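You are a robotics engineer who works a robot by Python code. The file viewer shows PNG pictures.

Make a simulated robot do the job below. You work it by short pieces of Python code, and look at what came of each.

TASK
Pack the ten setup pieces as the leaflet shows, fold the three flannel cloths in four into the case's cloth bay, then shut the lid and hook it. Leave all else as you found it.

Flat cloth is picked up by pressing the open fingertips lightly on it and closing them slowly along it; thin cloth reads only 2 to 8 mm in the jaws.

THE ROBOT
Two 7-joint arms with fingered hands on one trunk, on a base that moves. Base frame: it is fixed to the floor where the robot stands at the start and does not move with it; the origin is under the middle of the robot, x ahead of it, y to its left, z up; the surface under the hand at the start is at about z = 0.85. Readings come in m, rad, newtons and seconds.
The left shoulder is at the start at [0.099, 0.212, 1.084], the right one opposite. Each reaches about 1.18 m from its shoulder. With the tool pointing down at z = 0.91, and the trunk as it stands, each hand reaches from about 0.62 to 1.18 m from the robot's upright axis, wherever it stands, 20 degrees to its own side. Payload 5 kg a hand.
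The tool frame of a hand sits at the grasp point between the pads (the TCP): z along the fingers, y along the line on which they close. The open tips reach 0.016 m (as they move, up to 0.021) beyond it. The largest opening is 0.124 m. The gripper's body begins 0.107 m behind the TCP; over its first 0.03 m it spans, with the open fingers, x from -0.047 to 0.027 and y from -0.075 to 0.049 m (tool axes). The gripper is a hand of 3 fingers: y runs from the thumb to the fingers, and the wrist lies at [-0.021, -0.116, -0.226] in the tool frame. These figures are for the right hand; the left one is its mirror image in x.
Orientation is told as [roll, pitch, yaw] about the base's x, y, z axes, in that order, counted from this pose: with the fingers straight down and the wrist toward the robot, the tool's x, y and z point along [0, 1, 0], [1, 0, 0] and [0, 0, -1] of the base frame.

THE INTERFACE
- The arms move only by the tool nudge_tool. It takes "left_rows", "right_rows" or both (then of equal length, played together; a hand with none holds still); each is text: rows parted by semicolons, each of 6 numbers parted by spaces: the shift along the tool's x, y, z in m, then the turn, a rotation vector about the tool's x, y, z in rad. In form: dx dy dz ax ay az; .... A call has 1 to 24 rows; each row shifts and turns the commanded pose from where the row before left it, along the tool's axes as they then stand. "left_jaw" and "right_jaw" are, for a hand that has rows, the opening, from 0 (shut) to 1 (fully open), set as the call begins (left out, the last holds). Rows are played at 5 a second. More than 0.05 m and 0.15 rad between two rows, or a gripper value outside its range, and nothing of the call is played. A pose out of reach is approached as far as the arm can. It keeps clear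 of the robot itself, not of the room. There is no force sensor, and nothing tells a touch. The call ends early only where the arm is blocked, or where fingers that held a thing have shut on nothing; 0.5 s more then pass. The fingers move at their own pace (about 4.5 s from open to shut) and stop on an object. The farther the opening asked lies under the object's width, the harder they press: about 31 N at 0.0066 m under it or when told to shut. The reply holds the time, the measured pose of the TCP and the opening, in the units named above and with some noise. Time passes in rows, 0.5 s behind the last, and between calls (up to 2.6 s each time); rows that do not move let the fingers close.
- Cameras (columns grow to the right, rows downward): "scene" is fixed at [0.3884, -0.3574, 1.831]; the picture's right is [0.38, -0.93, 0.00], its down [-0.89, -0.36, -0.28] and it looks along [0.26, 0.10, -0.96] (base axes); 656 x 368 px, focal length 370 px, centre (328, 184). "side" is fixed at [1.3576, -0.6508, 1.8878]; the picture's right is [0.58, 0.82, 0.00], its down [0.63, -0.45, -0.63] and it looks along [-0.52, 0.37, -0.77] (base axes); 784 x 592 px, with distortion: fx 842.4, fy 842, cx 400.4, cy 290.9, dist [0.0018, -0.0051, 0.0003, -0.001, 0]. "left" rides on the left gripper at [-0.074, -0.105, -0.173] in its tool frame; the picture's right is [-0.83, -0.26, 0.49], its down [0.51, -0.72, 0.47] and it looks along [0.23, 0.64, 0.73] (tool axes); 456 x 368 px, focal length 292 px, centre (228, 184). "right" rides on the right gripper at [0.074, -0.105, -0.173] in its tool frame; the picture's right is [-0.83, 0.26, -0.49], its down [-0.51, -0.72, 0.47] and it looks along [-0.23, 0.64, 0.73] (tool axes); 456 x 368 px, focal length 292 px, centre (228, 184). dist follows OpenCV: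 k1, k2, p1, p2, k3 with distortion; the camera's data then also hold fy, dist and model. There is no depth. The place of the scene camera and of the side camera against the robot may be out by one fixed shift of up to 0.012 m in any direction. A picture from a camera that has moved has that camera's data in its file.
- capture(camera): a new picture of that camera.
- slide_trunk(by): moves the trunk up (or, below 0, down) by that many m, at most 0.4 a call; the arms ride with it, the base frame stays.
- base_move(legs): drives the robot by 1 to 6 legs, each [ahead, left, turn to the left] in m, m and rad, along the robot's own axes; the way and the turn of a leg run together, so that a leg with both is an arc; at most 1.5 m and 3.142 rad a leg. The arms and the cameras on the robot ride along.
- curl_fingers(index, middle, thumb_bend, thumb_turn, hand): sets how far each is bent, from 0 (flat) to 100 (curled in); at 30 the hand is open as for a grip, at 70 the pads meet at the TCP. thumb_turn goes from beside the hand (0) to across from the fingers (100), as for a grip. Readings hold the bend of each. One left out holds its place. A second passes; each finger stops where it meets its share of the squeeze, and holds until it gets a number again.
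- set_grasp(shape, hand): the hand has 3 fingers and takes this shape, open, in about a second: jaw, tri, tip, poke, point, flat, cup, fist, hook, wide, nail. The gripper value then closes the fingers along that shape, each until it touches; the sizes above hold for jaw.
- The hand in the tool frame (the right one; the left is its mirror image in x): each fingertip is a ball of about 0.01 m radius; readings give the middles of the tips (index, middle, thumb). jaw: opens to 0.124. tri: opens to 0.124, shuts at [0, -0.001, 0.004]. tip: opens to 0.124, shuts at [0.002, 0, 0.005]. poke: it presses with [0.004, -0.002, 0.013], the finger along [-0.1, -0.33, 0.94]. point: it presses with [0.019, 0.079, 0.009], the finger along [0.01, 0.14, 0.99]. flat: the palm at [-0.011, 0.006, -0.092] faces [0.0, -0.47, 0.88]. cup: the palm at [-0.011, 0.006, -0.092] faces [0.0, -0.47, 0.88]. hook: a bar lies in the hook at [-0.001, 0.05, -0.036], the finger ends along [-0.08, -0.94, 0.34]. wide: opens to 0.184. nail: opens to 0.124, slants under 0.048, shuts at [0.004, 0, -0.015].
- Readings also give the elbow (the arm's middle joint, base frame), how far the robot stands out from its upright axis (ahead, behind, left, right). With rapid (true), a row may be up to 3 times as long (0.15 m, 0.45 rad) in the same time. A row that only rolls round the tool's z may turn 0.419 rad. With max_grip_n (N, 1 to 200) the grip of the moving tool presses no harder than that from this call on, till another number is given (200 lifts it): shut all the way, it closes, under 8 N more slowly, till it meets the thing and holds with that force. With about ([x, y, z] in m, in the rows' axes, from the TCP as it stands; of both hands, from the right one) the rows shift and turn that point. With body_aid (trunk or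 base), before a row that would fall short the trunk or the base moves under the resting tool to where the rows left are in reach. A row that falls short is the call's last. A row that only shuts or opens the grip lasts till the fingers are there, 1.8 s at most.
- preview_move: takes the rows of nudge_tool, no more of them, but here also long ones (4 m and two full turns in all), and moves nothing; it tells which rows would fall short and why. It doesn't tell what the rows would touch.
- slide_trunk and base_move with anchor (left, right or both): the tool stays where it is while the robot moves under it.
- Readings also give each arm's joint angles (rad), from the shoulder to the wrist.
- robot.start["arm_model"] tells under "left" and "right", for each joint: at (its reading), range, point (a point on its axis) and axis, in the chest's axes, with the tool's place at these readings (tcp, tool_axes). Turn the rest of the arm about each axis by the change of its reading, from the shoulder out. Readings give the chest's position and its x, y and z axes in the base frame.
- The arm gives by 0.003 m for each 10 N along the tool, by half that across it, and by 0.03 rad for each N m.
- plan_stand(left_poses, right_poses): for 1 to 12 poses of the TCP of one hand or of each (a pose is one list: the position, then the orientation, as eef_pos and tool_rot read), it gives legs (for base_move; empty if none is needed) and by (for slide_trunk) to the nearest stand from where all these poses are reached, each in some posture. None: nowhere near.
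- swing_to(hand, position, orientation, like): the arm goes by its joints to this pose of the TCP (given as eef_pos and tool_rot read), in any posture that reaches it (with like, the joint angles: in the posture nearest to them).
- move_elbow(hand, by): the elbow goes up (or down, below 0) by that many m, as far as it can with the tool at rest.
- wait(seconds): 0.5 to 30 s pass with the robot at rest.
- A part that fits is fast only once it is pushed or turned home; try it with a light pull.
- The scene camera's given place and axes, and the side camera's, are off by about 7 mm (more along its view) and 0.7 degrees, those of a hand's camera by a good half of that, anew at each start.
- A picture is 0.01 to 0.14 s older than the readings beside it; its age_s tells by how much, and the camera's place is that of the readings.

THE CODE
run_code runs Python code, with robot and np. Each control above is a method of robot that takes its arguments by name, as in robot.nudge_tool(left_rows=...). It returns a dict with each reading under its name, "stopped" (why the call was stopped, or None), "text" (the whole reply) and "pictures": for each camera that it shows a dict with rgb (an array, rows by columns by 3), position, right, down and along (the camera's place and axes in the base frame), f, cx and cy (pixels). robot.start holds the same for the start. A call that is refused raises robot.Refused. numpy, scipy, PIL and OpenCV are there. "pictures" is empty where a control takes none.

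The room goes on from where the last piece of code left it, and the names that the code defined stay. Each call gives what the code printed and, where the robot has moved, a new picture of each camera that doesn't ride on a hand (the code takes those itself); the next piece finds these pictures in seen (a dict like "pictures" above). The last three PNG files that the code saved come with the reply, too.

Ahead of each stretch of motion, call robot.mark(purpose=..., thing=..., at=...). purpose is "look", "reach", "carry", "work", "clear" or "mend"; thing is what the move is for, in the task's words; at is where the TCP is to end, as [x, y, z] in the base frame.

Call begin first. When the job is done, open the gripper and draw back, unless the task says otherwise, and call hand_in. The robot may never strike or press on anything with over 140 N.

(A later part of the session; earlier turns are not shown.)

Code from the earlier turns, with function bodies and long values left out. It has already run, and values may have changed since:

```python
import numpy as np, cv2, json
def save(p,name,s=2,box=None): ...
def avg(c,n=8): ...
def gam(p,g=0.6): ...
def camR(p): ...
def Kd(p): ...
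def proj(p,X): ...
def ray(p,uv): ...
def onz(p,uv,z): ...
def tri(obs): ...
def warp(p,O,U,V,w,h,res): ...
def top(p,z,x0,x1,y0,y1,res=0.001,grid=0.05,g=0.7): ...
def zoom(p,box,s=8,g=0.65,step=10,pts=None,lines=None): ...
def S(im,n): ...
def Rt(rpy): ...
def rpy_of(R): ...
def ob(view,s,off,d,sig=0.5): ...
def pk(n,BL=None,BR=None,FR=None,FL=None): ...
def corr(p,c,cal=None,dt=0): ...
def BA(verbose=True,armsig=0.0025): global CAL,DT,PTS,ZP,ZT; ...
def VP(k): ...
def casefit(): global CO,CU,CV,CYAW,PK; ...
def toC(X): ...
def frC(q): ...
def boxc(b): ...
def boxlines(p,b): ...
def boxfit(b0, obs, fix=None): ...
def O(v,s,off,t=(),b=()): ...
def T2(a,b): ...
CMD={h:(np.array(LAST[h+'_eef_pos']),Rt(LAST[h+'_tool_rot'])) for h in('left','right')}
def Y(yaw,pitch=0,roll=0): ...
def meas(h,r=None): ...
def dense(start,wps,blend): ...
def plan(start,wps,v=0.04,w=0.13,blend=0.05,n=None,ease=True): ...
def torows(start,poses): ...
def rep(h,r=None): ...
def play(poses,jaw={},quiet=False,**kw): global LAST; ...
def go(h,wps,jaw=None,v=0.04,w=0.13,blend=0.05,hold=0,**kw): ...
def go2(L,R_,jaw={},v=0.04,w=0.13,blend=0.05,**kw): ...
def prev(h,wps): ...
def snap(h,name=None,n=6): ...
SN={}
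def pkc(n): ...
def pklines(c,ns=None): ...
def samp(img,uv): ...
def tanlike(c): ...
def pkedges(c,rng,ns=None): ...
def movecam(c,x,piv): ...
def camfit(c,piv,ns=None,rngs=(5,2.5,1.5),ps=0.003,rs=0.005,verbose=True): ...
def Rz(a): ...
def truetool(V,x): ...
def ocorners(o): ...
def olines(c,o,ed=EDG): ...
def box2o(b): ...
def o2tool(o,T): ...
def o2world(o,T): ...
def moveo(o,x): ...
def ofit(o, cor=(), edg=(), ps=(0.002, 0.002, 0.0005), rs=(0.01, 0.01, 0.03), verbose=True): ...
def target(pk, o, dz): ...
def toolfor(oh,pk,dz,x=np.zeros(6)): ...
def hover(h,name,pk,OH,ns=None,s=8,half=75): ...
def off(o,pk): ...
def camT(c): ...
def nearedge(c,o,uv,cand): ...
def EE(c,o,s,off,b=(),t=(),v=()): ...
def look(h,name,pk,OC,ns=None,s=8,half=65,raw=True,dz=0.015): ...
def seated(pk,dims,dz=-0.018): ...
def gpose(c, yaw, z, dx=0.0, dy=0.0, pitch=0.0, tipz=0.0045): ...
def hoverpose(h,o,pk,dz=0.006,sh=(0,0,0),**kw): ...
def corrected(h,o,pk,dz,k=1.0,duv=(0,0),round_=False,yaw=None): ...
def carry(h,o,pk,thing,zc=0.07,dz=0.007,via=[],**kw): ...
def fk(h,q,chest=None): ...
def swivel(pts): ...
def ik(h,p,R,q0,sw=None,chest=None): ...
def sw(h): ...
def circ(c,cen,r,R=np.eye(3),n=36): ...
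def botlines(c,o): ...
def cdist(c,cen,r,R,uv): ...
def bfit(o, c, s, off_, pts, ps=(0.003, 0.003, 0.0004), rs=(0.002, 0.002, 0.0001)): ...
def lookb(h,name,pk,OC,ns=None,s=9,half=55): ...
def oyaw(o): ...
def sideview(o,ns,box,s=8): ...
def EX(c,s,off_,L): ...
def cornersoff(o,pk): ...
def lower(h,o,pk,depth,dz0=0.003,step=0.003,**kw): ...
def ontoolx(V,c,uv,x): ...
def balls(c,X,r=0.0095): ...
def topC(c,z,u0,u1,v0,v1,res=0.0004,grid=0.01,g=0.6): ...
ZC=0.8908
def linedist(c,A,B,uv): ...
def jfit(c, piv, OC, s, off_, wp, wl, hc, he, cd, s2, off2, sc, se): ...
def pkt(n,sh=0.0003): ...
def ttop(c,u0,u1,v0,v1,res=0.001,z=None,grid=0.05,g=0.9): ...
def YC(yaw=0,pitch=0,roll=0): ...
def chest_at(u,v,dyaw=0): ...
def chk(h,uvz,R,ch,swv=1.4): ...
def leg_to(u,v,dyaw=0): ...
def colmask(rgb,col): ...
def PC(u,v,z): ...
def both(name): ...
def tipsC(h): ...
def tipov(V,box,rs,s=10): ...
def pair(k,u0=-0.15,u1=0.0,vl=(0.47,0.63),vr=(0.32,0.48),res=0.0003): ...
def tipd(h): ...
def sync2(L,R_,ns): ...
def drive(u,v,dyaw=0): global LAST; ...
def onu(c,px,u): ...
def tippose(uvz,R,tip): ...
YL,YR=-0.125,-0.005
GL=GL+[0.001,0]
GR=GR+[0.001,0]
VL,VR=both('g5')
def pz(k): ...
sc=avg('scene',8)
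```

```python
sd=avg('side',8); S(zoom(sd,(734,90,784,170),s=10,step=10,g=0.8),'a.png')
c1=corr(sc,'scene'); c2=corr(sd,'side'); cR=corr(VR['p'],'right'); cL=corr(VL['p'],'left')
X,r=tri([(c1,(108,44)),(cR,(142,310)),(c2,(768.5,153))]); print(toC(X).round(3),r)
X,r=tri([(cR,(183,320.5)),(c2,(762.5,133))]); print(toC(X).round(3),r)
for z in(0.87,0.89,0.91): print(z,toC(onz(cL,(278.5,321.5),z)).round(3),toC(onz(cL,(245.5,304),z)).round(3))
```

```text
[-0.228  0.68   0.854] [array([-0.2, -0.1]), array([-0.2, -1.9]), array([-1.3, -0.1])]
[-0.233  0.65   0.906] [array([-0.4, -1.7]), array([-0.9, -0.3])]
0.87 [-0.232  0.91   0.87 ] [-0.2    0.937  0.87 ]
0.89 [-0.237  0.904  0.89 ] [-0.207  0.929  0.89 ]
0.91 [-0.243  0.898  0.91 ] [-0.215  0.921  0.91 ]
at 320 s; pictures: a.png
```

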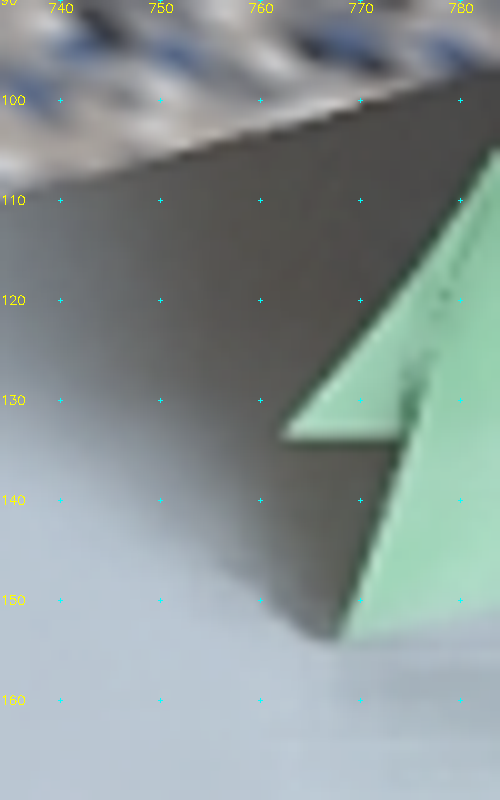

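```python
robot.mark(purpose='carry',thing='green flannel cloth to beside the cloth bay',at=[float(x) for x in PC(-0.065,-0.474,1.02)])
go2([(PC(-0.205,0.882,1.045),YC(-0.07,0.0))],[(PC(-0.205,0.672,1.045),YC(0.07,0.0))],v=0.018,quiet=True)
drive(-0.90,-0.25); print(tipd('left'),tipd('right'))
VL,VR=both('g6')
```

```text
base [-0.91   -0.2461  0.    ] -0.268 None L [-0.15  -0.087  1.044] R [-0.154 -0.297  1.044]
[0.02   0.0224] [0.0192 0.0222]
at 330 s; pictures: scene, side, h.png
```

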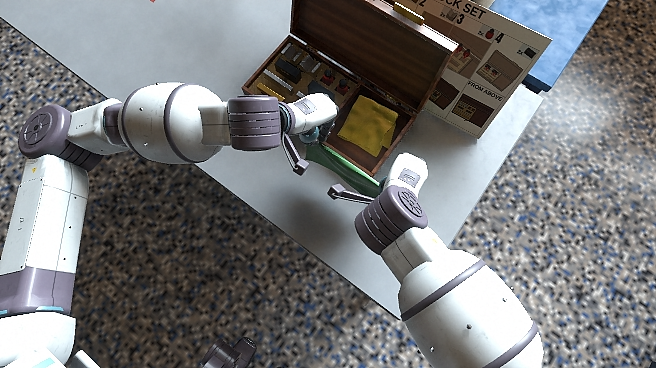

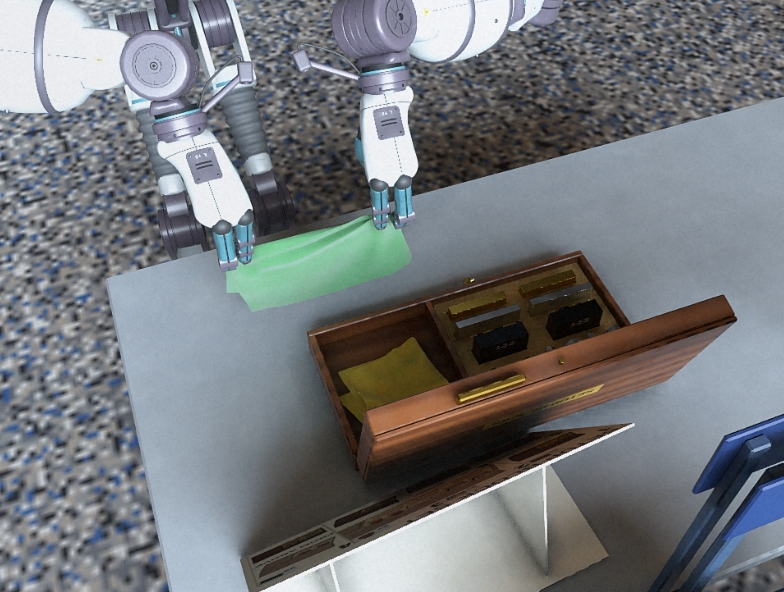

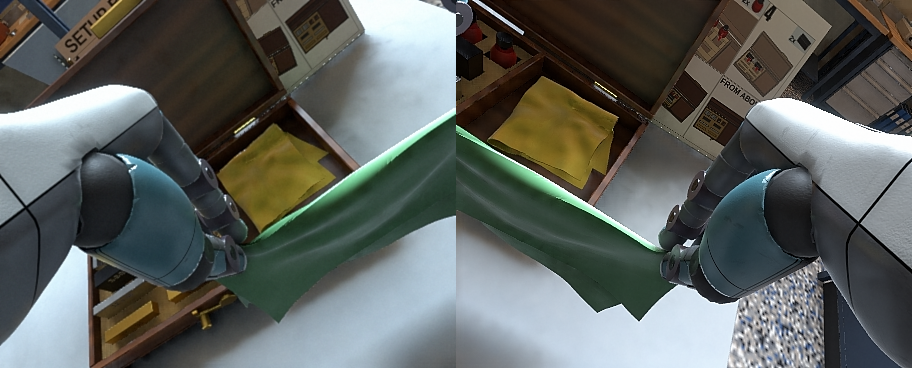

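```python
sd=avg('side',8); sc=avg('scene',8)
S(zoom(sd,(215,190,425,320),s=5,step=10,g=0.9),'a.png')
c1=corr(sc,'scene'); c2=corr(sd,'side'); cR=corr(VR['p'],'right'); cL=corr(VL['p'],'left')
S(np.hstack([np.array(topC(cL,ZC,-0.02,0.13,-0.26,-0.11,res=0.0003)),np.array(topC(cR,ZC,-0.02,0.13,-0.26,-0.11,res=0.0003))]),'b.png')
S(zoom(VL['p'],(200,230,340,330),s=7,step=10,g=0.45),'z.png')
```

```text
at 330 s; pictures: a.png, b.png, z.png
```

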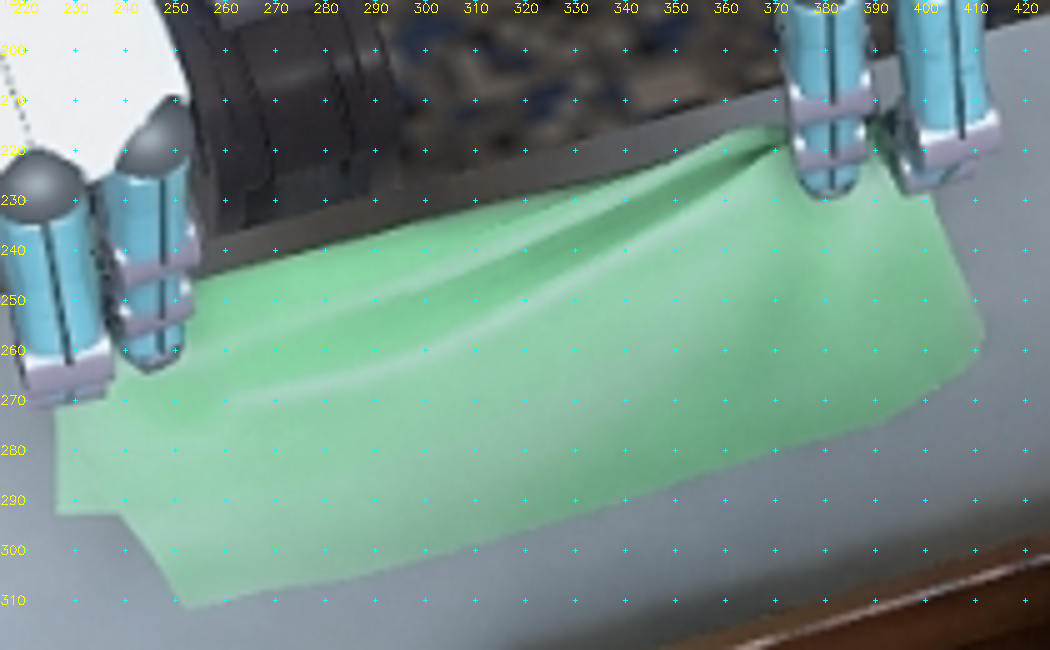

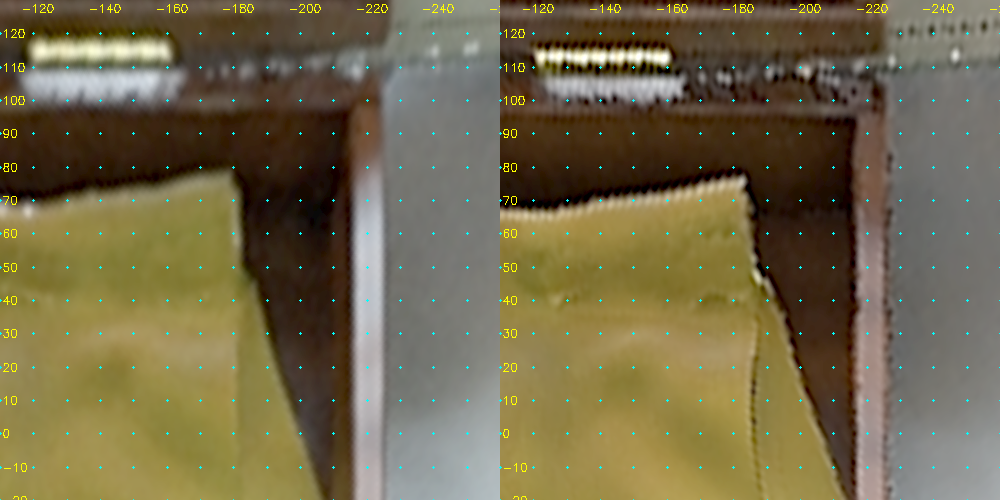

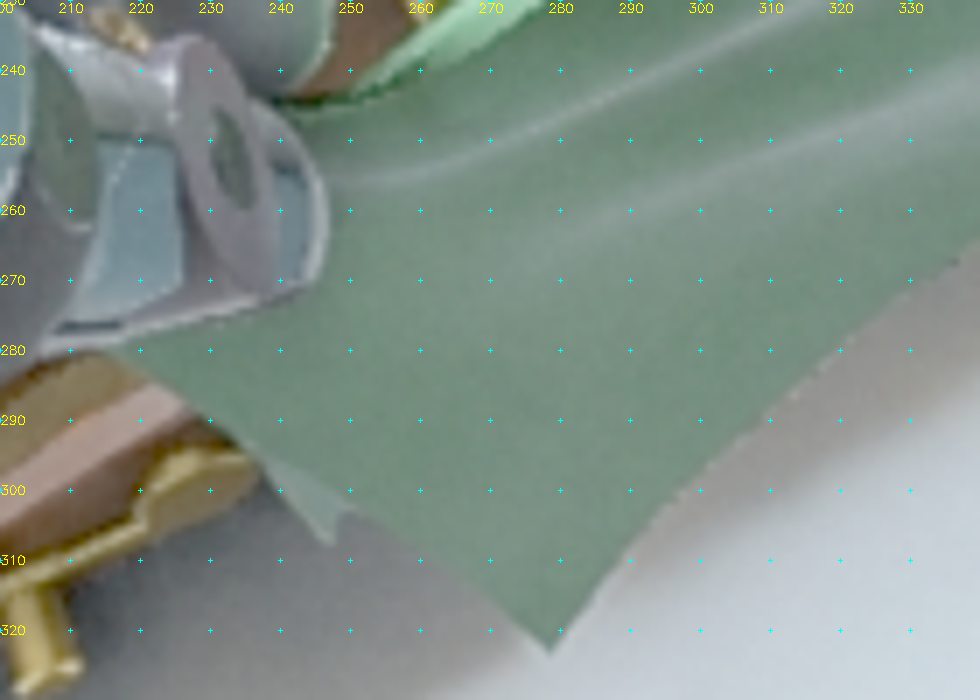

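```python
for nm,obs in(('farR',[(c2,(252,311.5)),(cR,(142,311.5))]),('nearR',[(c2,(226,292.5)),(cR,(183,320.5))]),('farL',[(c2,(412,257)),(cL,(247.5,307.5))])):
    X,r=tri(obs); print(nm,toC(X).round(3),r)
for z in(0.90,0.92,0.94): print(z,toC(onz(cL,(278.5,323),z)).round(3))
print(tipsC('left').round(3).tolist(),tipsC('right').round(3).tolist())
S(zoom(sc,(290,130,400,210),s=9,step=10,g=0.8),'a.png')
```

```text
farR [-0.179 -0.29   0.885] [array([-0., -0.]), array([0.1, 0.1])]
nearR [-0.183 -0.32   0.939] [array([ 0.3, -0. ]), array([0.5, 0.4])]
farL [-0.158 -0.042  0.931] [array([ 0.1, -0.2]), array([ 0.3, -0.2])]
0.9 [-0.177 -0.055  0.9  ]
0.92 [-0.182 -0.061  0.92 ]
0.94 [-0.187 -0.067  0.94 ]
[[-0.145, -0.096, 1.038], [-0.144, -0.072, 1.04], [-0.162, -0.085, 1.04]] [[-0.149, -0.289, 1.038], [-0.15, -0.313, 1.04], [-0.166, -0.298, 1.04]]
at 330 s; pictures: a.png
```

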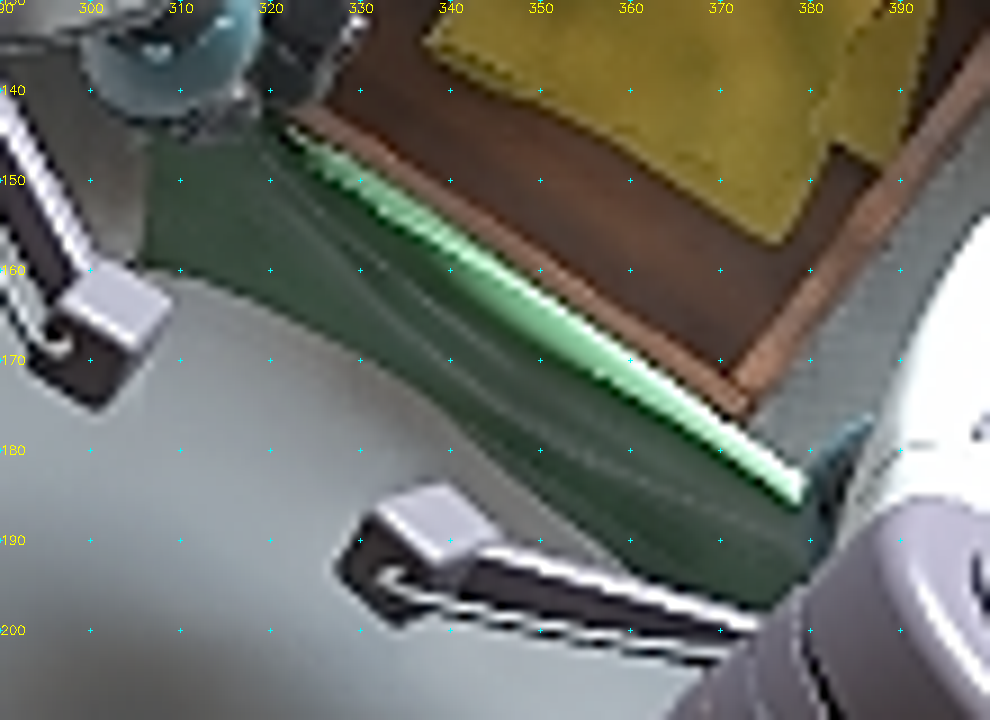

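```python
robot.mark(purpose='work',thing='green flannel cloth: lay the first fold',at=[float(x) for x in PC(0.03,-0.484,0.875)])
VLv,VRv=-0.274,-0.484
L=[(PC(-0.145,VLv+0.02,1.04),YC(-0.07)),(PC(-0.064,VLv,1.015),YC(-0.07)),(PC(-0.055,VLv,0.99),YC(-0.07,-0.05)),(PC(-0.062,VLv,0.968),YC(-0.07,-0.1))]
R_=[(PC(-0.145,VRv+0.02,1.04),YC(0.07)),(PC(-0.064,VRv,1.012),YC(0.07)),(PC(-0.050,VRv,0.987),YC(0.07,-0.1)),(PC(-0.062,VRv,0.963),YC(0.07,-0.2))]
print(prev('left',L)[:40],prev('right',R_)[:40])
pl_=plan(CMD['left'],L[:2],0.022,blend=0.04); pr_=plan(CMD['right'],R_[:2],0.022,blend=0.04,n=len(pl_))
for k in(2,3):
    pl_+=plan(L[k-1],[L[k]],n=3,ease=False); pr_+=plan(R_[k-1],[R_[k]],n=3,ease=False)
play({'left':pl_,'right':pr_}); print(tipd('left'),tipd('right'))
VL,VR=both('g7')
sd=avg('side',8); S(zoom(sd,(140,310,360,480),s=5,step=10,g=0.9),'a.png')
S(np.hstack([np.array(zoom(VL['p'],(190,90,456,368),s=2,step=50,g=0.45)),np.array(zoom(VR['p'],(0,90,266,368),s=2,step=50,g=0.45))]),'b.png')
```

```text
left hand would fall short: row 1, 2, 3, every row is in reach
right fingertips a
left pos [ 0.7166 -0.3959  0.9693] rpy [0.002, -0.101, -0.321] err mm [-1.3 -0.2  1.3] rot err [ 0.002 -0.002 -0.001] gap 0.0 tips [[-0.0083, 0.0064, 0.0061], [0.0156, 0.0049, 0.0047], [0.0004, -0.0116, 0.0049]] q [1.834, 0.468, -1.246, 1.695, 0.695, -1.44, 1.075] elb [0.4969, 0.0909, 1.091]
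right pos [ 0.6657 -0.5985  0.9639] rpy [0.002, -0.203, -0.18] err mm [-0.4  0.7  0.9] rot err [ 0.001 -0.003 -0.   ] gap 0.0 tips [[0.0077, 0.0049, 0.0056], [-0.0162, 0.0026, 0.0042], [0.0, -0.0126, 0.0039]] q [2.283, 0.918, -1.887, 1.826, 0.864, -0.873, 1.154] elb [0.1312, -0.8129, 1.2429]
[0.02   0.0224] [0.0192 0.0222]
at 335 s; pictures: scene, side, h.png, a.png, b.png
```

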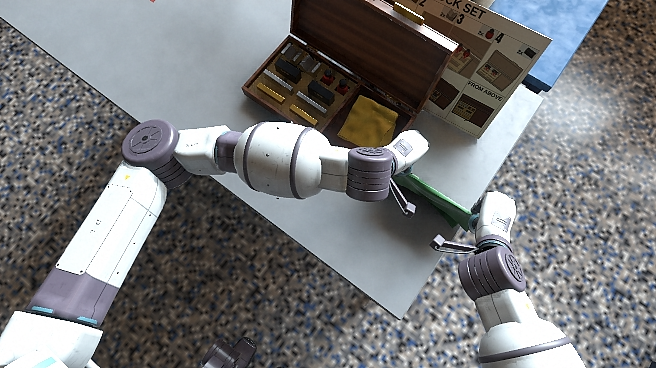

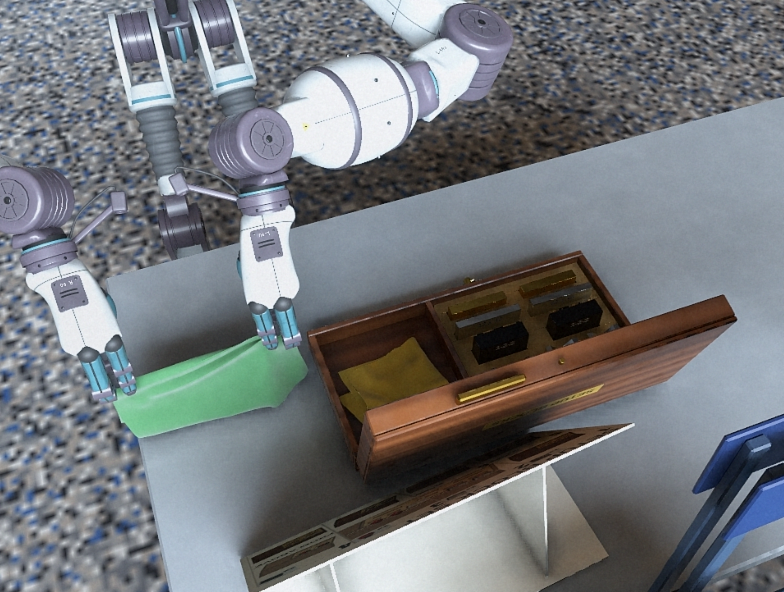

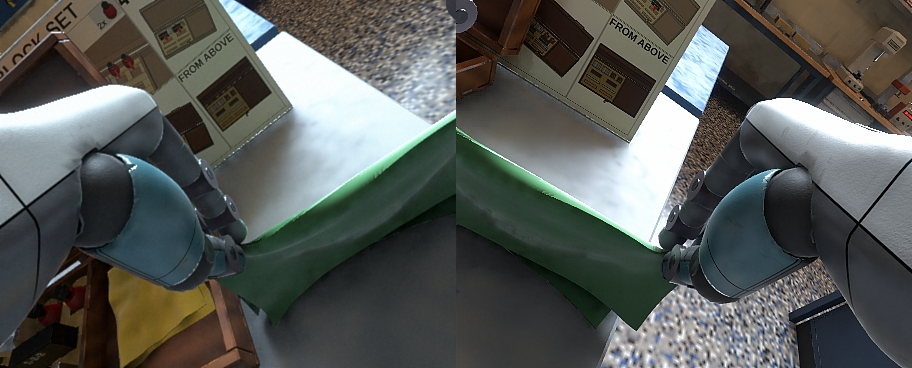

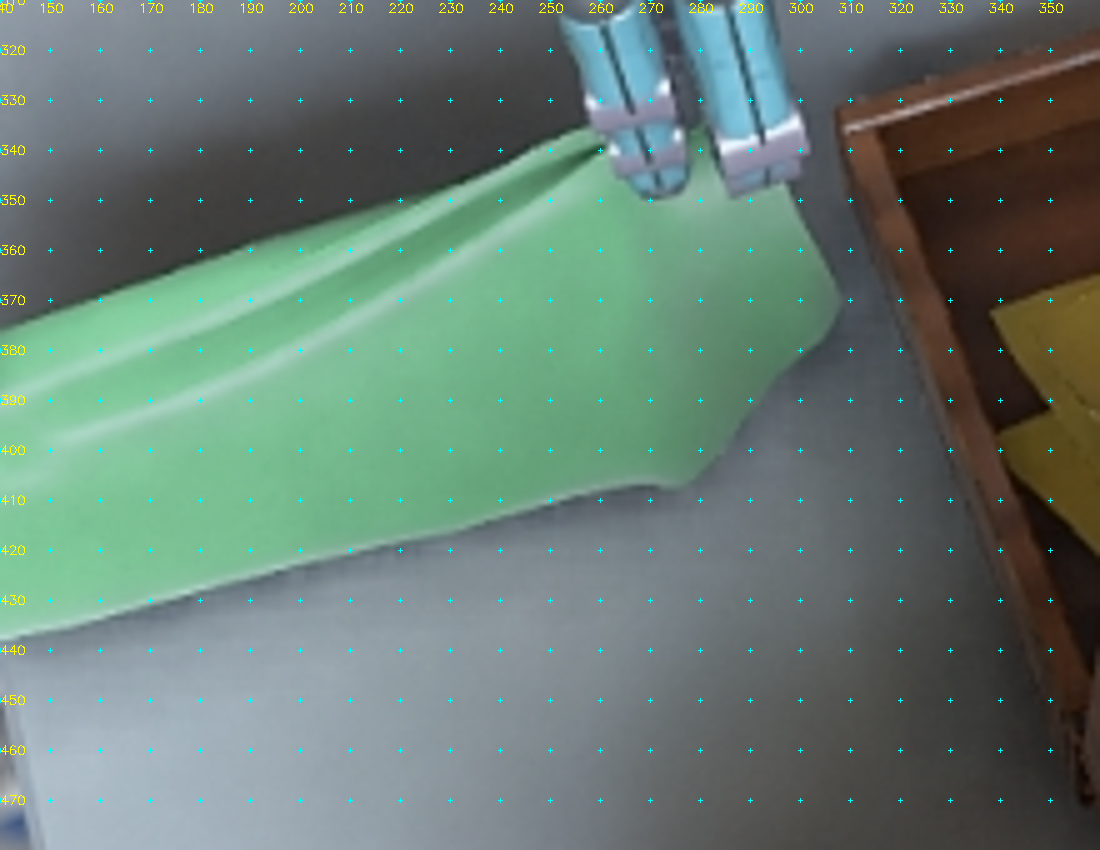

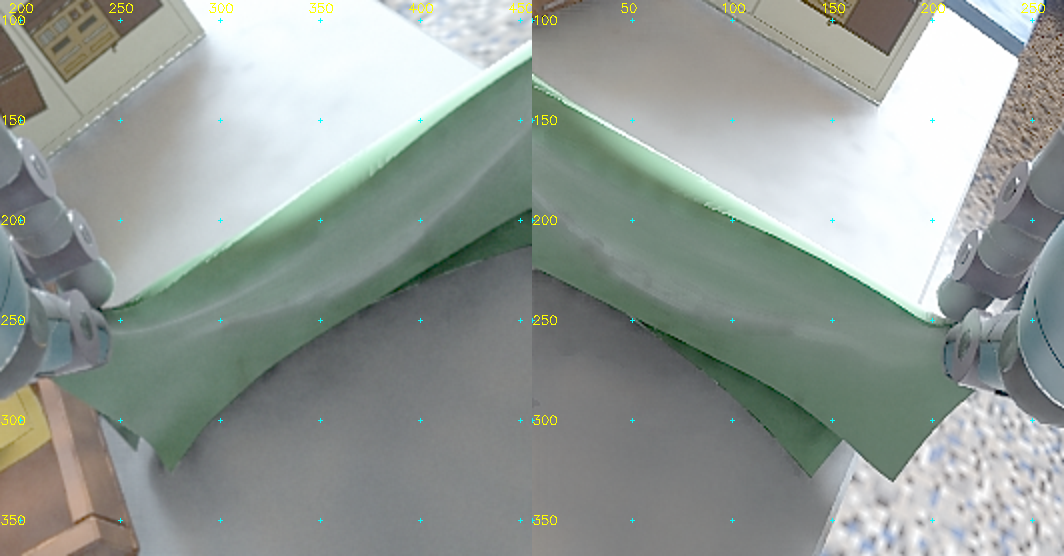

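```python
c2=corr(sd,'side'); cR=corr(VR['p'],'right'); cL=corr(VL['p'],'left')
print('toeR',toC(onz(cR,(139,328),0.849)).round(3),'toe mid',toC(onz(cR,(52,250),0.849)).round(3))
for z in(0.849,0.855,0.86): print(z,'nearR',toC(onz(cR,(180,330.5),z)).round(3),'nearL',toC(onz(cL,(275,325.5),z)).round(3),'farL',toC(onz(cL,(258,315),z)).round(3))
S(np.hstack([np.array(ttop(cL,-0.16,0.06,-0.46,-0.20,0.0005,z=0.852,grid=0.02,g=0.5)),np.array(ttop(cR,-0.16,0.06,-0.54,-0.28,0.0005,z=0.852,grid=0.02,g=0.5))]),'b.png')
```

```text
toeR [-0.089 -0.471  0.849] toe mid [-0.065 -0.372  0.849]
0.849 nearR [-0.075 -0.507  0.849] nearL [-0.085 -0.249  0.849] farL [-0.069 -0.236  0.849]
0.855 nearR [-0.078 -0.506  0.855] nearL [-0.088 -0.25   0.855] farL [-0.071 -0.238  0.855]
0.86 nearR [-0.08  -0.504  0.86 ] nearL [-0.089 -0.252  0.86 ] farL [-0.074 -0.24   0.86 ]
at 335 s; pictures: b.png
```

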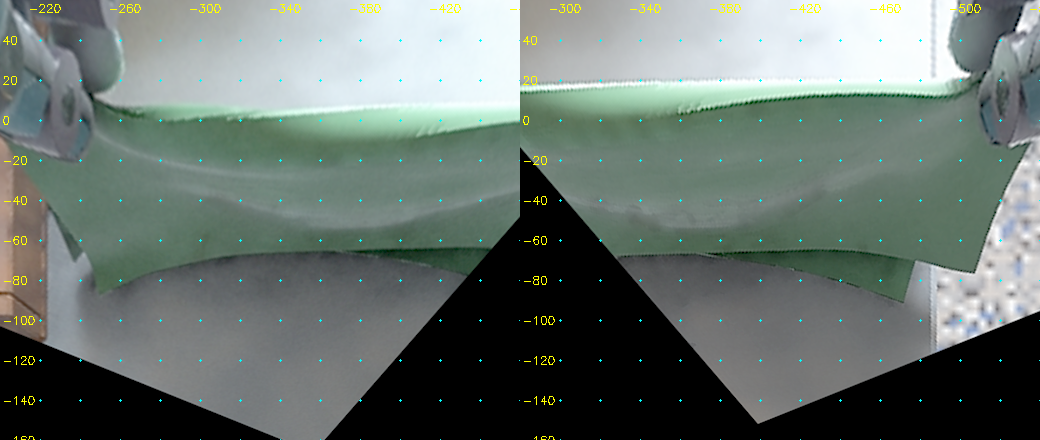

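```python
L=[(PC(-0.064,VLv,0.956),YC(-0.07,-0.1)),(PC(-0.030,VLv,0.925),YC(-0.07,-0.03)),(PC(0.003,VLv,0.895),YC(-0.07,0.05)),(PC(0.022,VLv,0.876),YC(-0.07,0.1))]
R_=[(PC(-0.072,VRv,0.950),YC(0.07,-0.2)),(PC(-0.035,VRv,0.922),YC(0.07,-0.08)),(PC(0.0,VRv,0.893),YC(0.07,0.02)),(PC(0.019,VRv,0.875),YC(0.07,0.08))]
play(sync2(L,R_,(2,3,3,3))); print(tipd('left'),tipd('right'))
VL,VR=both('g8')
sd=avg('side',8); S(zoom(sd,(120,340,360,520),s=4,step=10,g=0.9),'a.png')
cR=corr(VR['p'],'right'); cL=corr(VL['p'],'left')
S(np.hstack([np.array(ttop(cL,-0.12,0.10,-0.46,-0.20,0.0005,z=0.852,grid=0.02,g=0.5)),np.array(ttop(cR,-0.12,0.10,-0.54,-0.28,0.0005,z=0.852,grid=0.02,g=0.5))]),'b.png')
```

```text
left pos [ 0.7984 -0.417   0.8767] rpy [-0.002, 0.103, -0.321] err mm [-0.9 -0.6  0.7] rot err [-0.001  0.003 -0.001] gap 0.0 tips [[-0.0083, 0.0064, 0.0061], [0.0156, 0.0049, 0.0047], [0.0004, -0.0116, 0.0049]] q [1.808, 0.309, -1.248, 1.232, 0.836, -1.311, 0.833] elb [0.4971, 0.0149, 1.073]
right pos [ 0.744  -0.6182  0.8762] rpy [-0.002, 0.078, -0.174] err mm [-0.6  1.   1.2] rot err [-0.002 -0.002  0.005] gap 0.0 tips [[0.0077, 0.0049, 0.0056], [-0.0162, 0.0026, 0.0042], [0.0, -0.0126, 0.0039]] q [2.185, 0.668, -1.904, 1.346, 1.316, -0.857, 0.742] elb [0.2331, -0.7479, 1.218]
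[0.02   0.0224] [0.0192 0.0222]
at 337 s; pictures: scene, side, h.png, a.png, b.png
```

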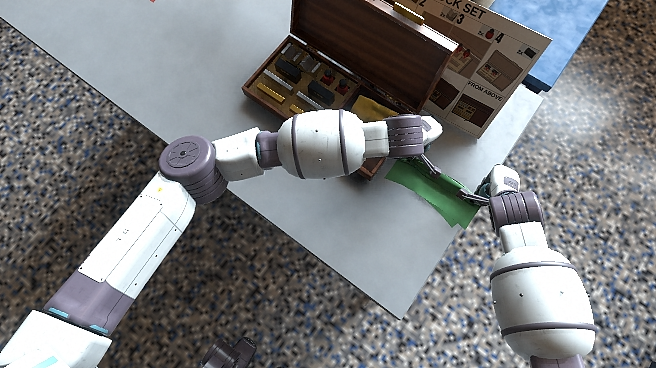

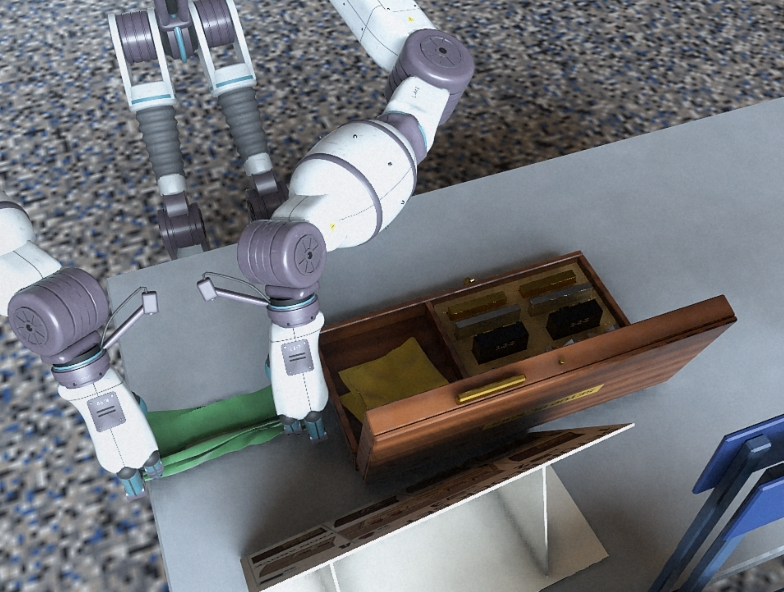

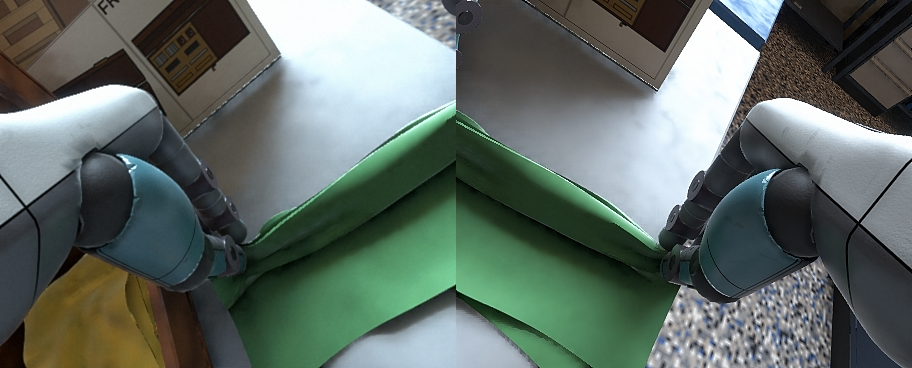

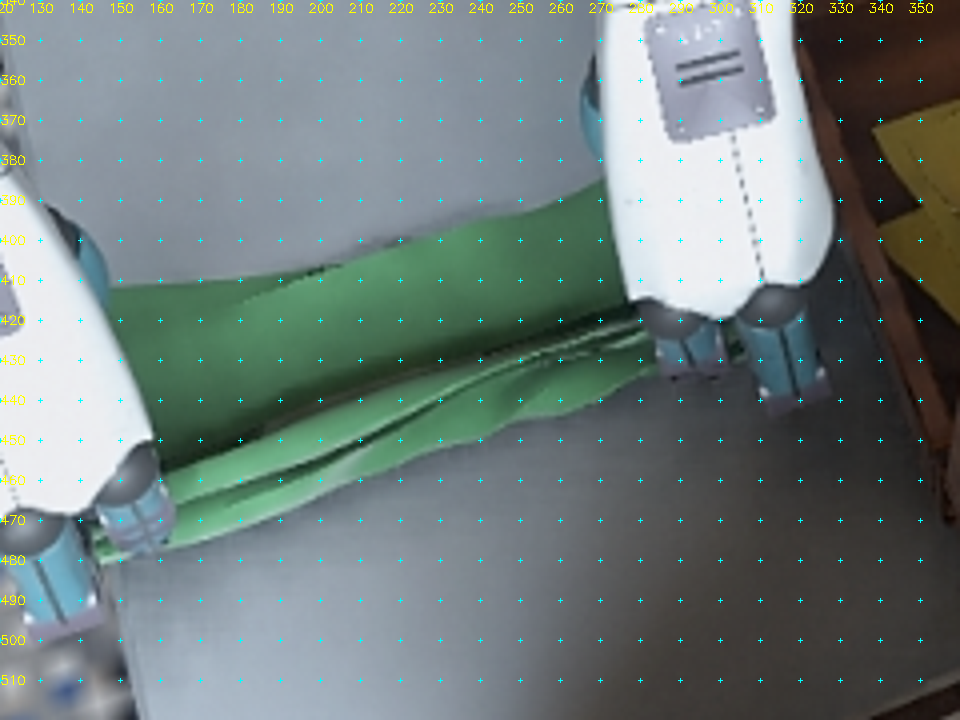

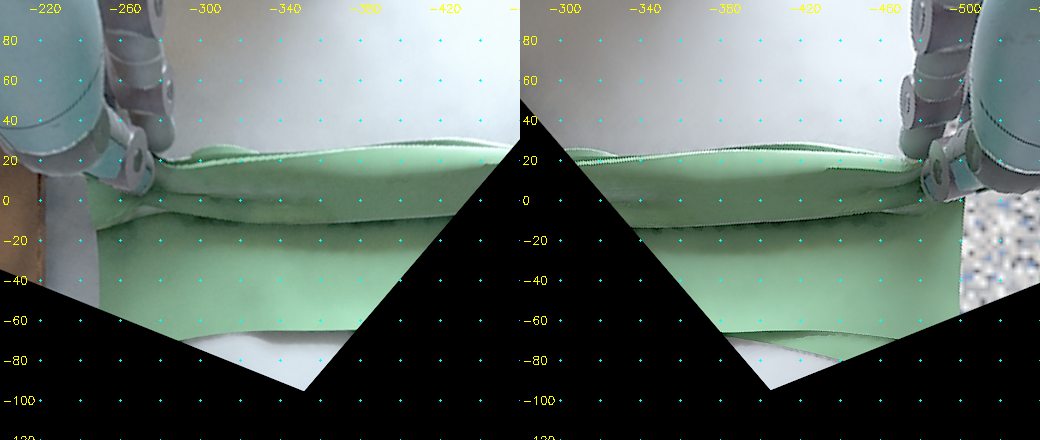

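```python
L=[(PC(0.046,VLv,0.878),YC(-0.07,0.12))]; R_=[(PC(0.042,VRv,0.877),YC(0.07,0.10))]
play(sync2(L,R_,(3,)),quiet=True)
VL,VR=both('g9')
cR=corr(VR['p'],'right'); cL=corr(VL['p'],'left')
S(np.hstack([np.array(ttop(cL,-0.12,0.10,-0.46,-0.20,0.0005,z=0.852,grid=0.02,g=0.5)),np.array(ttop(cR,-0.12,0.10,-0.54,-0.28,0.0005,z=0.852,grid=0.02,g=0.5))]),'b.png')
sd=avg('side',8); S(zoom(sd,(120,340,360,520),s=4,step=10,g=0.9),'a.png')
```

```text
at 339 s; pictures: scene, side, h.png, b.png, a.png
```

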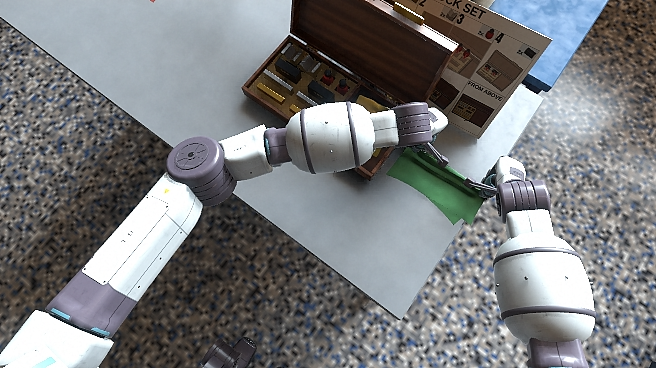

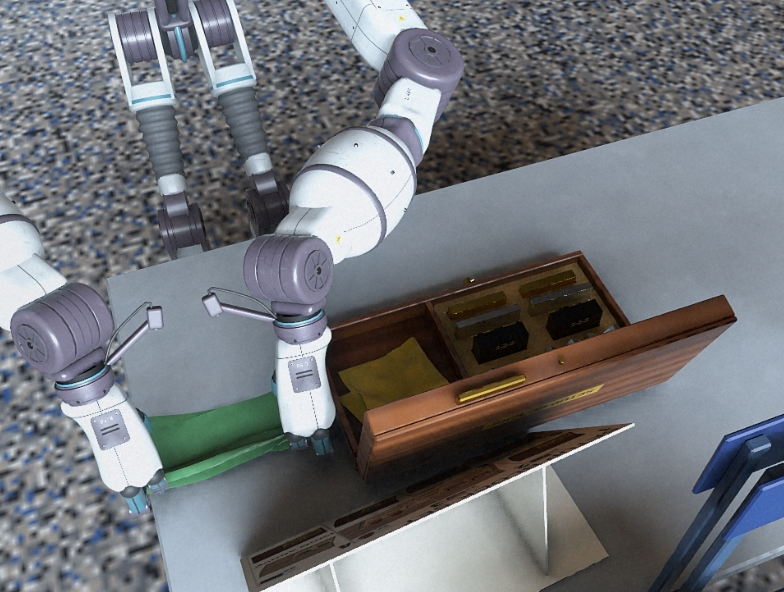

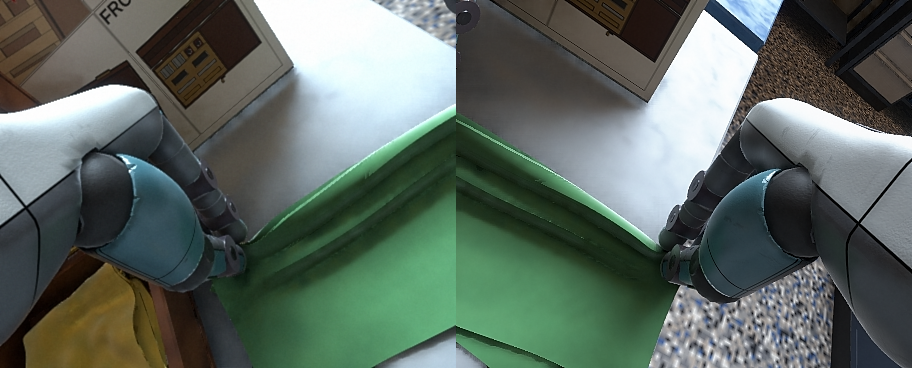

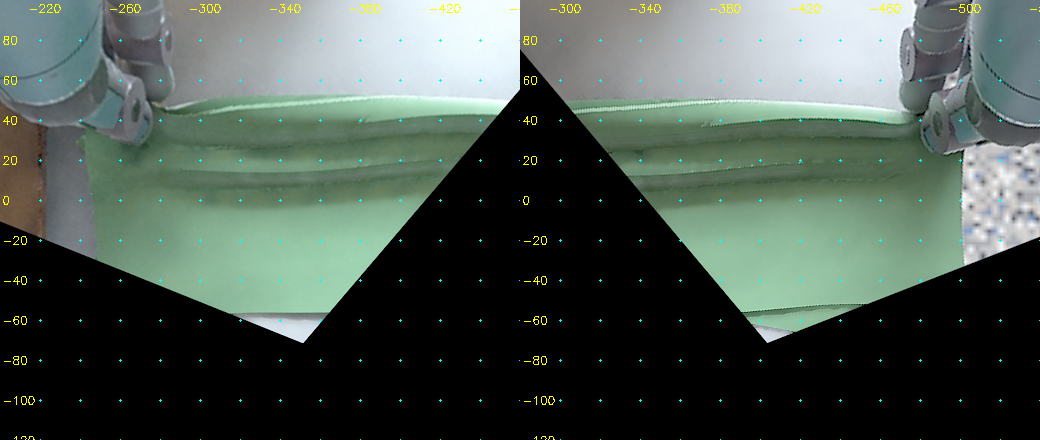

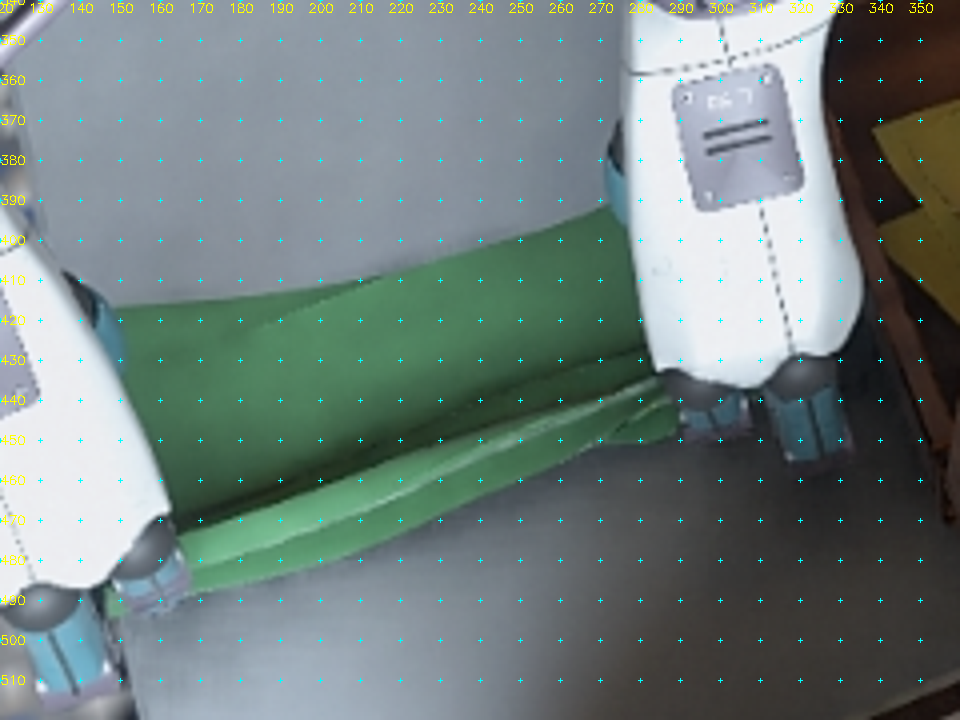

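```python
robot.mark(purpose='clear',thing='green flannel cloth',at=[float(x) for x in PC(0.04,-0.48,0.92)])
L=[(PC(0.048,VLv,0.880),YC(-0.07,0.12)),(PC(0.050,VLv,0.893),YC(-0.07,0.10)),(PC(0.04,VLv,0.935),YC(-0.07,0.05))]
R_=[(PC(0.044,VRv,0.879),YC(0.07,0.10)),(PC(0.046,VRv,0.892),YC(0.07,0.08)),(PC(0.04,VRv,0.925),YC(0.07,0.04))]
play(sync2(L,R_,(3,2,3)),{'left':0.062,'right':0.07})
VL,VR=both('g10')
cR=corr(VR['p'],'right'); cL=corr(VL['p'],'left')
S(np.hstack([np.array(ttop(cL,-0.12,0.10,-0.46,-0.20,0.0005,z=0.852,grid=0.02,g=0.5)),np.array(ttop(cR,-0.12,0.10,-0.54,-0.28,0.0005,z=0.852,grid=0.02,g=0.5))]),'b.png')
sd=avg('side',8); S(zoom(sd,(120,340,360,520),s=4,step=10,g=0.9),'a.png')
```

```text
left pos [ 0.8157 -0.4207  0.935 ] rpy [0.003, 0.054, -0.321] err mm [-1.   0.1  0. ] rot err [ 0.004  0.003 -0.002] gap 0.0603 tips [[-0.0087, 0.0406, 0.0055], [0.0151, 0.0409, 0.0052], [0.0002, -0.0426, 0.0042]] q [1.861, 0.3, -1.229, 1.22, 0.836, -1.326, 0.813] elb [0.503, 0.0101, 1.103]
right pos [ 0.7646 -0.6238  0.9259] rpy [0.0, 0.037, -0.183] err mm [-0.3  0.5  0.9] rot err [-0.001 -0.003 -0.004] gap 0.069 tips [[0.009, 0.0441, 0.0056], [-0.0163, 0.0457, 0.0044], [0.0006, -0.0459, 0.0027]] q [2.213, 0.658, -1.871, 1.312, 1.328, -0.876, 0.719] elb [0.236, -0.7441, 1.236]
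at 342 s; pictures: scene, side, h.png, b.png, a.png
```

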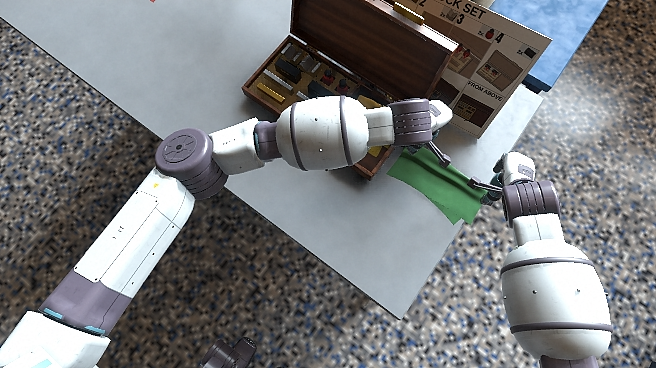

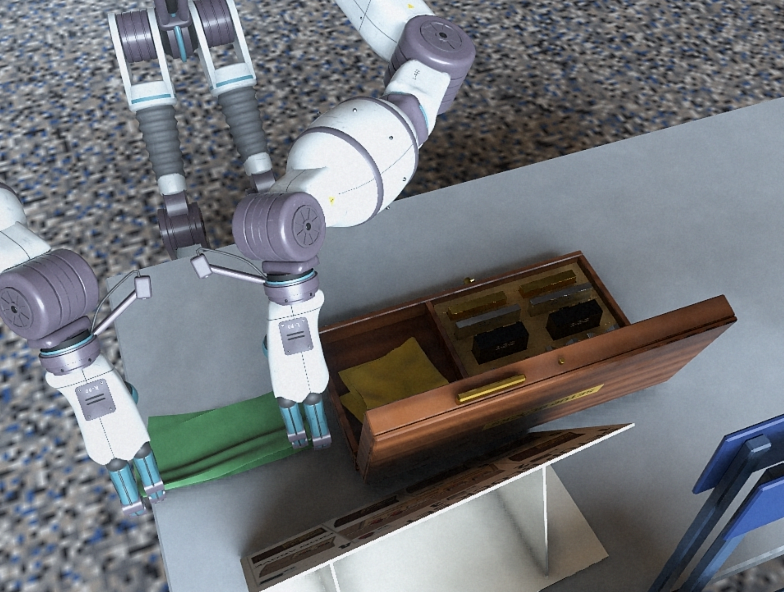

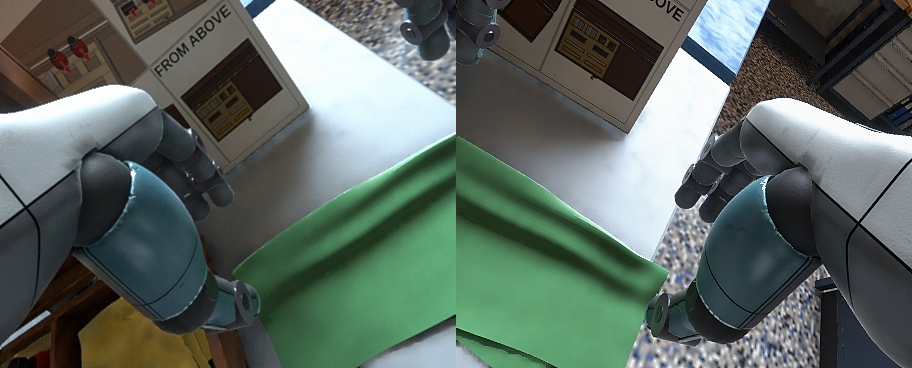

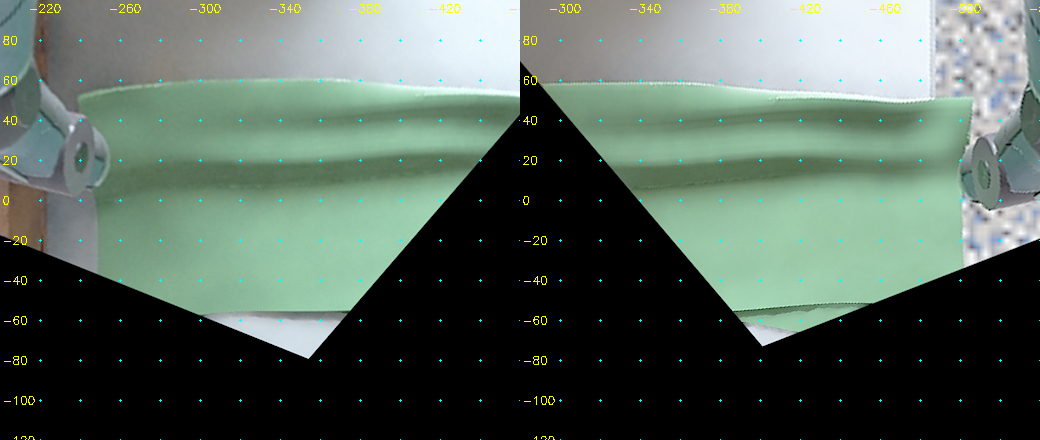

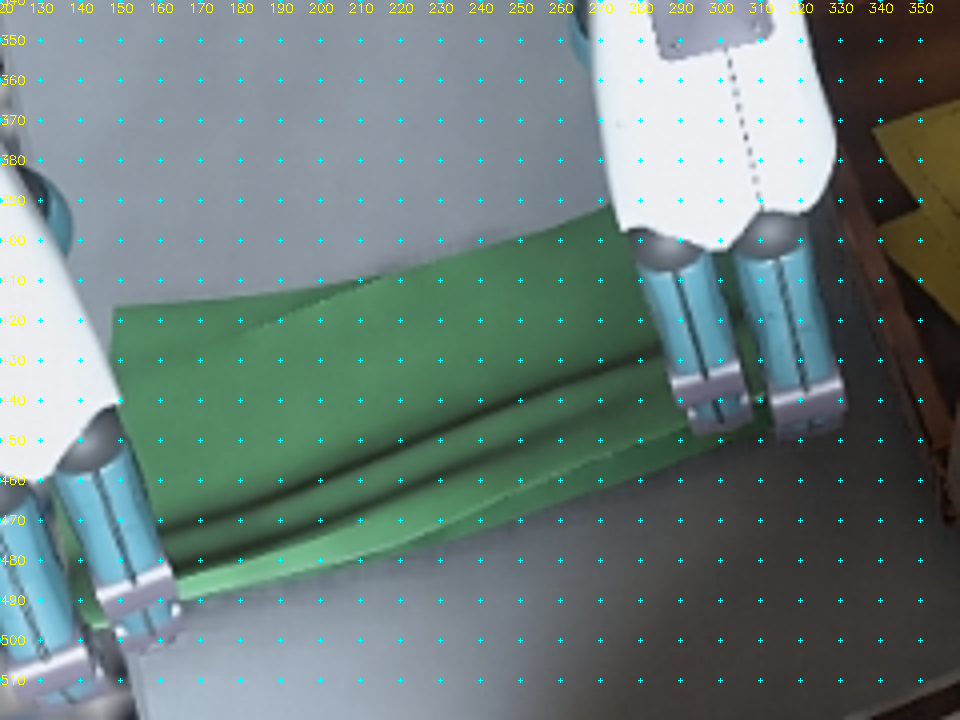

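```python
GR=np.array([-0.005,-0.377]); Y2=1.571
robot.mark(purpose='reach',thing='green flannel cloth, middle of the strip',at=[float(x) for x in PC(*GR,0.862)])
L=[(PC(-0.01,-0.24,0.975),YC(-0.07,0.03)),(PC(-0.22,0.12,1.01),YC(-0.05,0))]
R_=[(PC(0.02,-0.47,0.93),YC(0.35,0.02)),(PC(GR[0],GR[1]-0.005,0.92),YC(Y2-0.1,0.0)),(PC(*GR,0.885),YC(Y2,0.0))]
print(prev('left',L)[:100])
pl_=plan(CMD['left'],L,0.04,0.13,0.04); pr_=plan(CMD['right'],R_,0.03,0.135,0.02); print(len(pl_),len(pr_))
play({'left':pl_,'right':pr_},{'right':0.078})
print(tipsC('right').round(4).tolist(),sw('right'),sw('left'))
VR=snap('right','g11R'); sd=avg('side',6); sc=avg('scene',6)
S(np.hstack([np.array(ttop(corr(c,n),-0.12,0.10,-0.53,-0.21,0.0006,z=0.852,grid=0.02,g=0.7)) for c,n in((sd,'side'),(VR['p'],'right'))]),'b.png')
```

```text
every row is in reach
left fingertips at the last pose, as now bent (base frame): [[0.699, 0.005, 1.
14 13
left pos [0.6619 0.0252 1.0109] rpy [0.002, 0.0, -0.304] err mm [-0.1  0.1  0.9] rot err [ 0.002 -0.001 -0.005] gap 0.0603 tips [[-0.0087, 0.0406, 0.0055], [0.0151, 0.0409, 0.0052], [0.0002, -0.0426, 0.0042]] q [1.702, 1.318, -1.026, 2.08, 1.143, -1.262, 0.724] elb [0.2937, 0.4259, 1.1549]
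right pos [ 0.7472 -0.5088  0.8868] rpy [-0.002, -0.002, 1.325] err mm [-0.5  0.8  1.8] rot err [ 0.001 -0.002  0.003] gap 0.0759 tips [[0.0088, 0.0478, 0.0051], [-0.0162, 0.0477, 0.0055], [-0.0002, -0.0498, 0.0031]] q [1.976, 0.463, -1.511, 0.92, 2.091, -1.258, -1.253] elb [0.2999, -0.675, 1.143]
[[-0.0146, -0.3286, 0.8818], [0.0104, -0.3286, 0.8814], [-0.0053, -0.4262, 0.8836]] -1.5190931332223054 1.4016583716678421
at 345 s; pictures: scene, side, b.png
```

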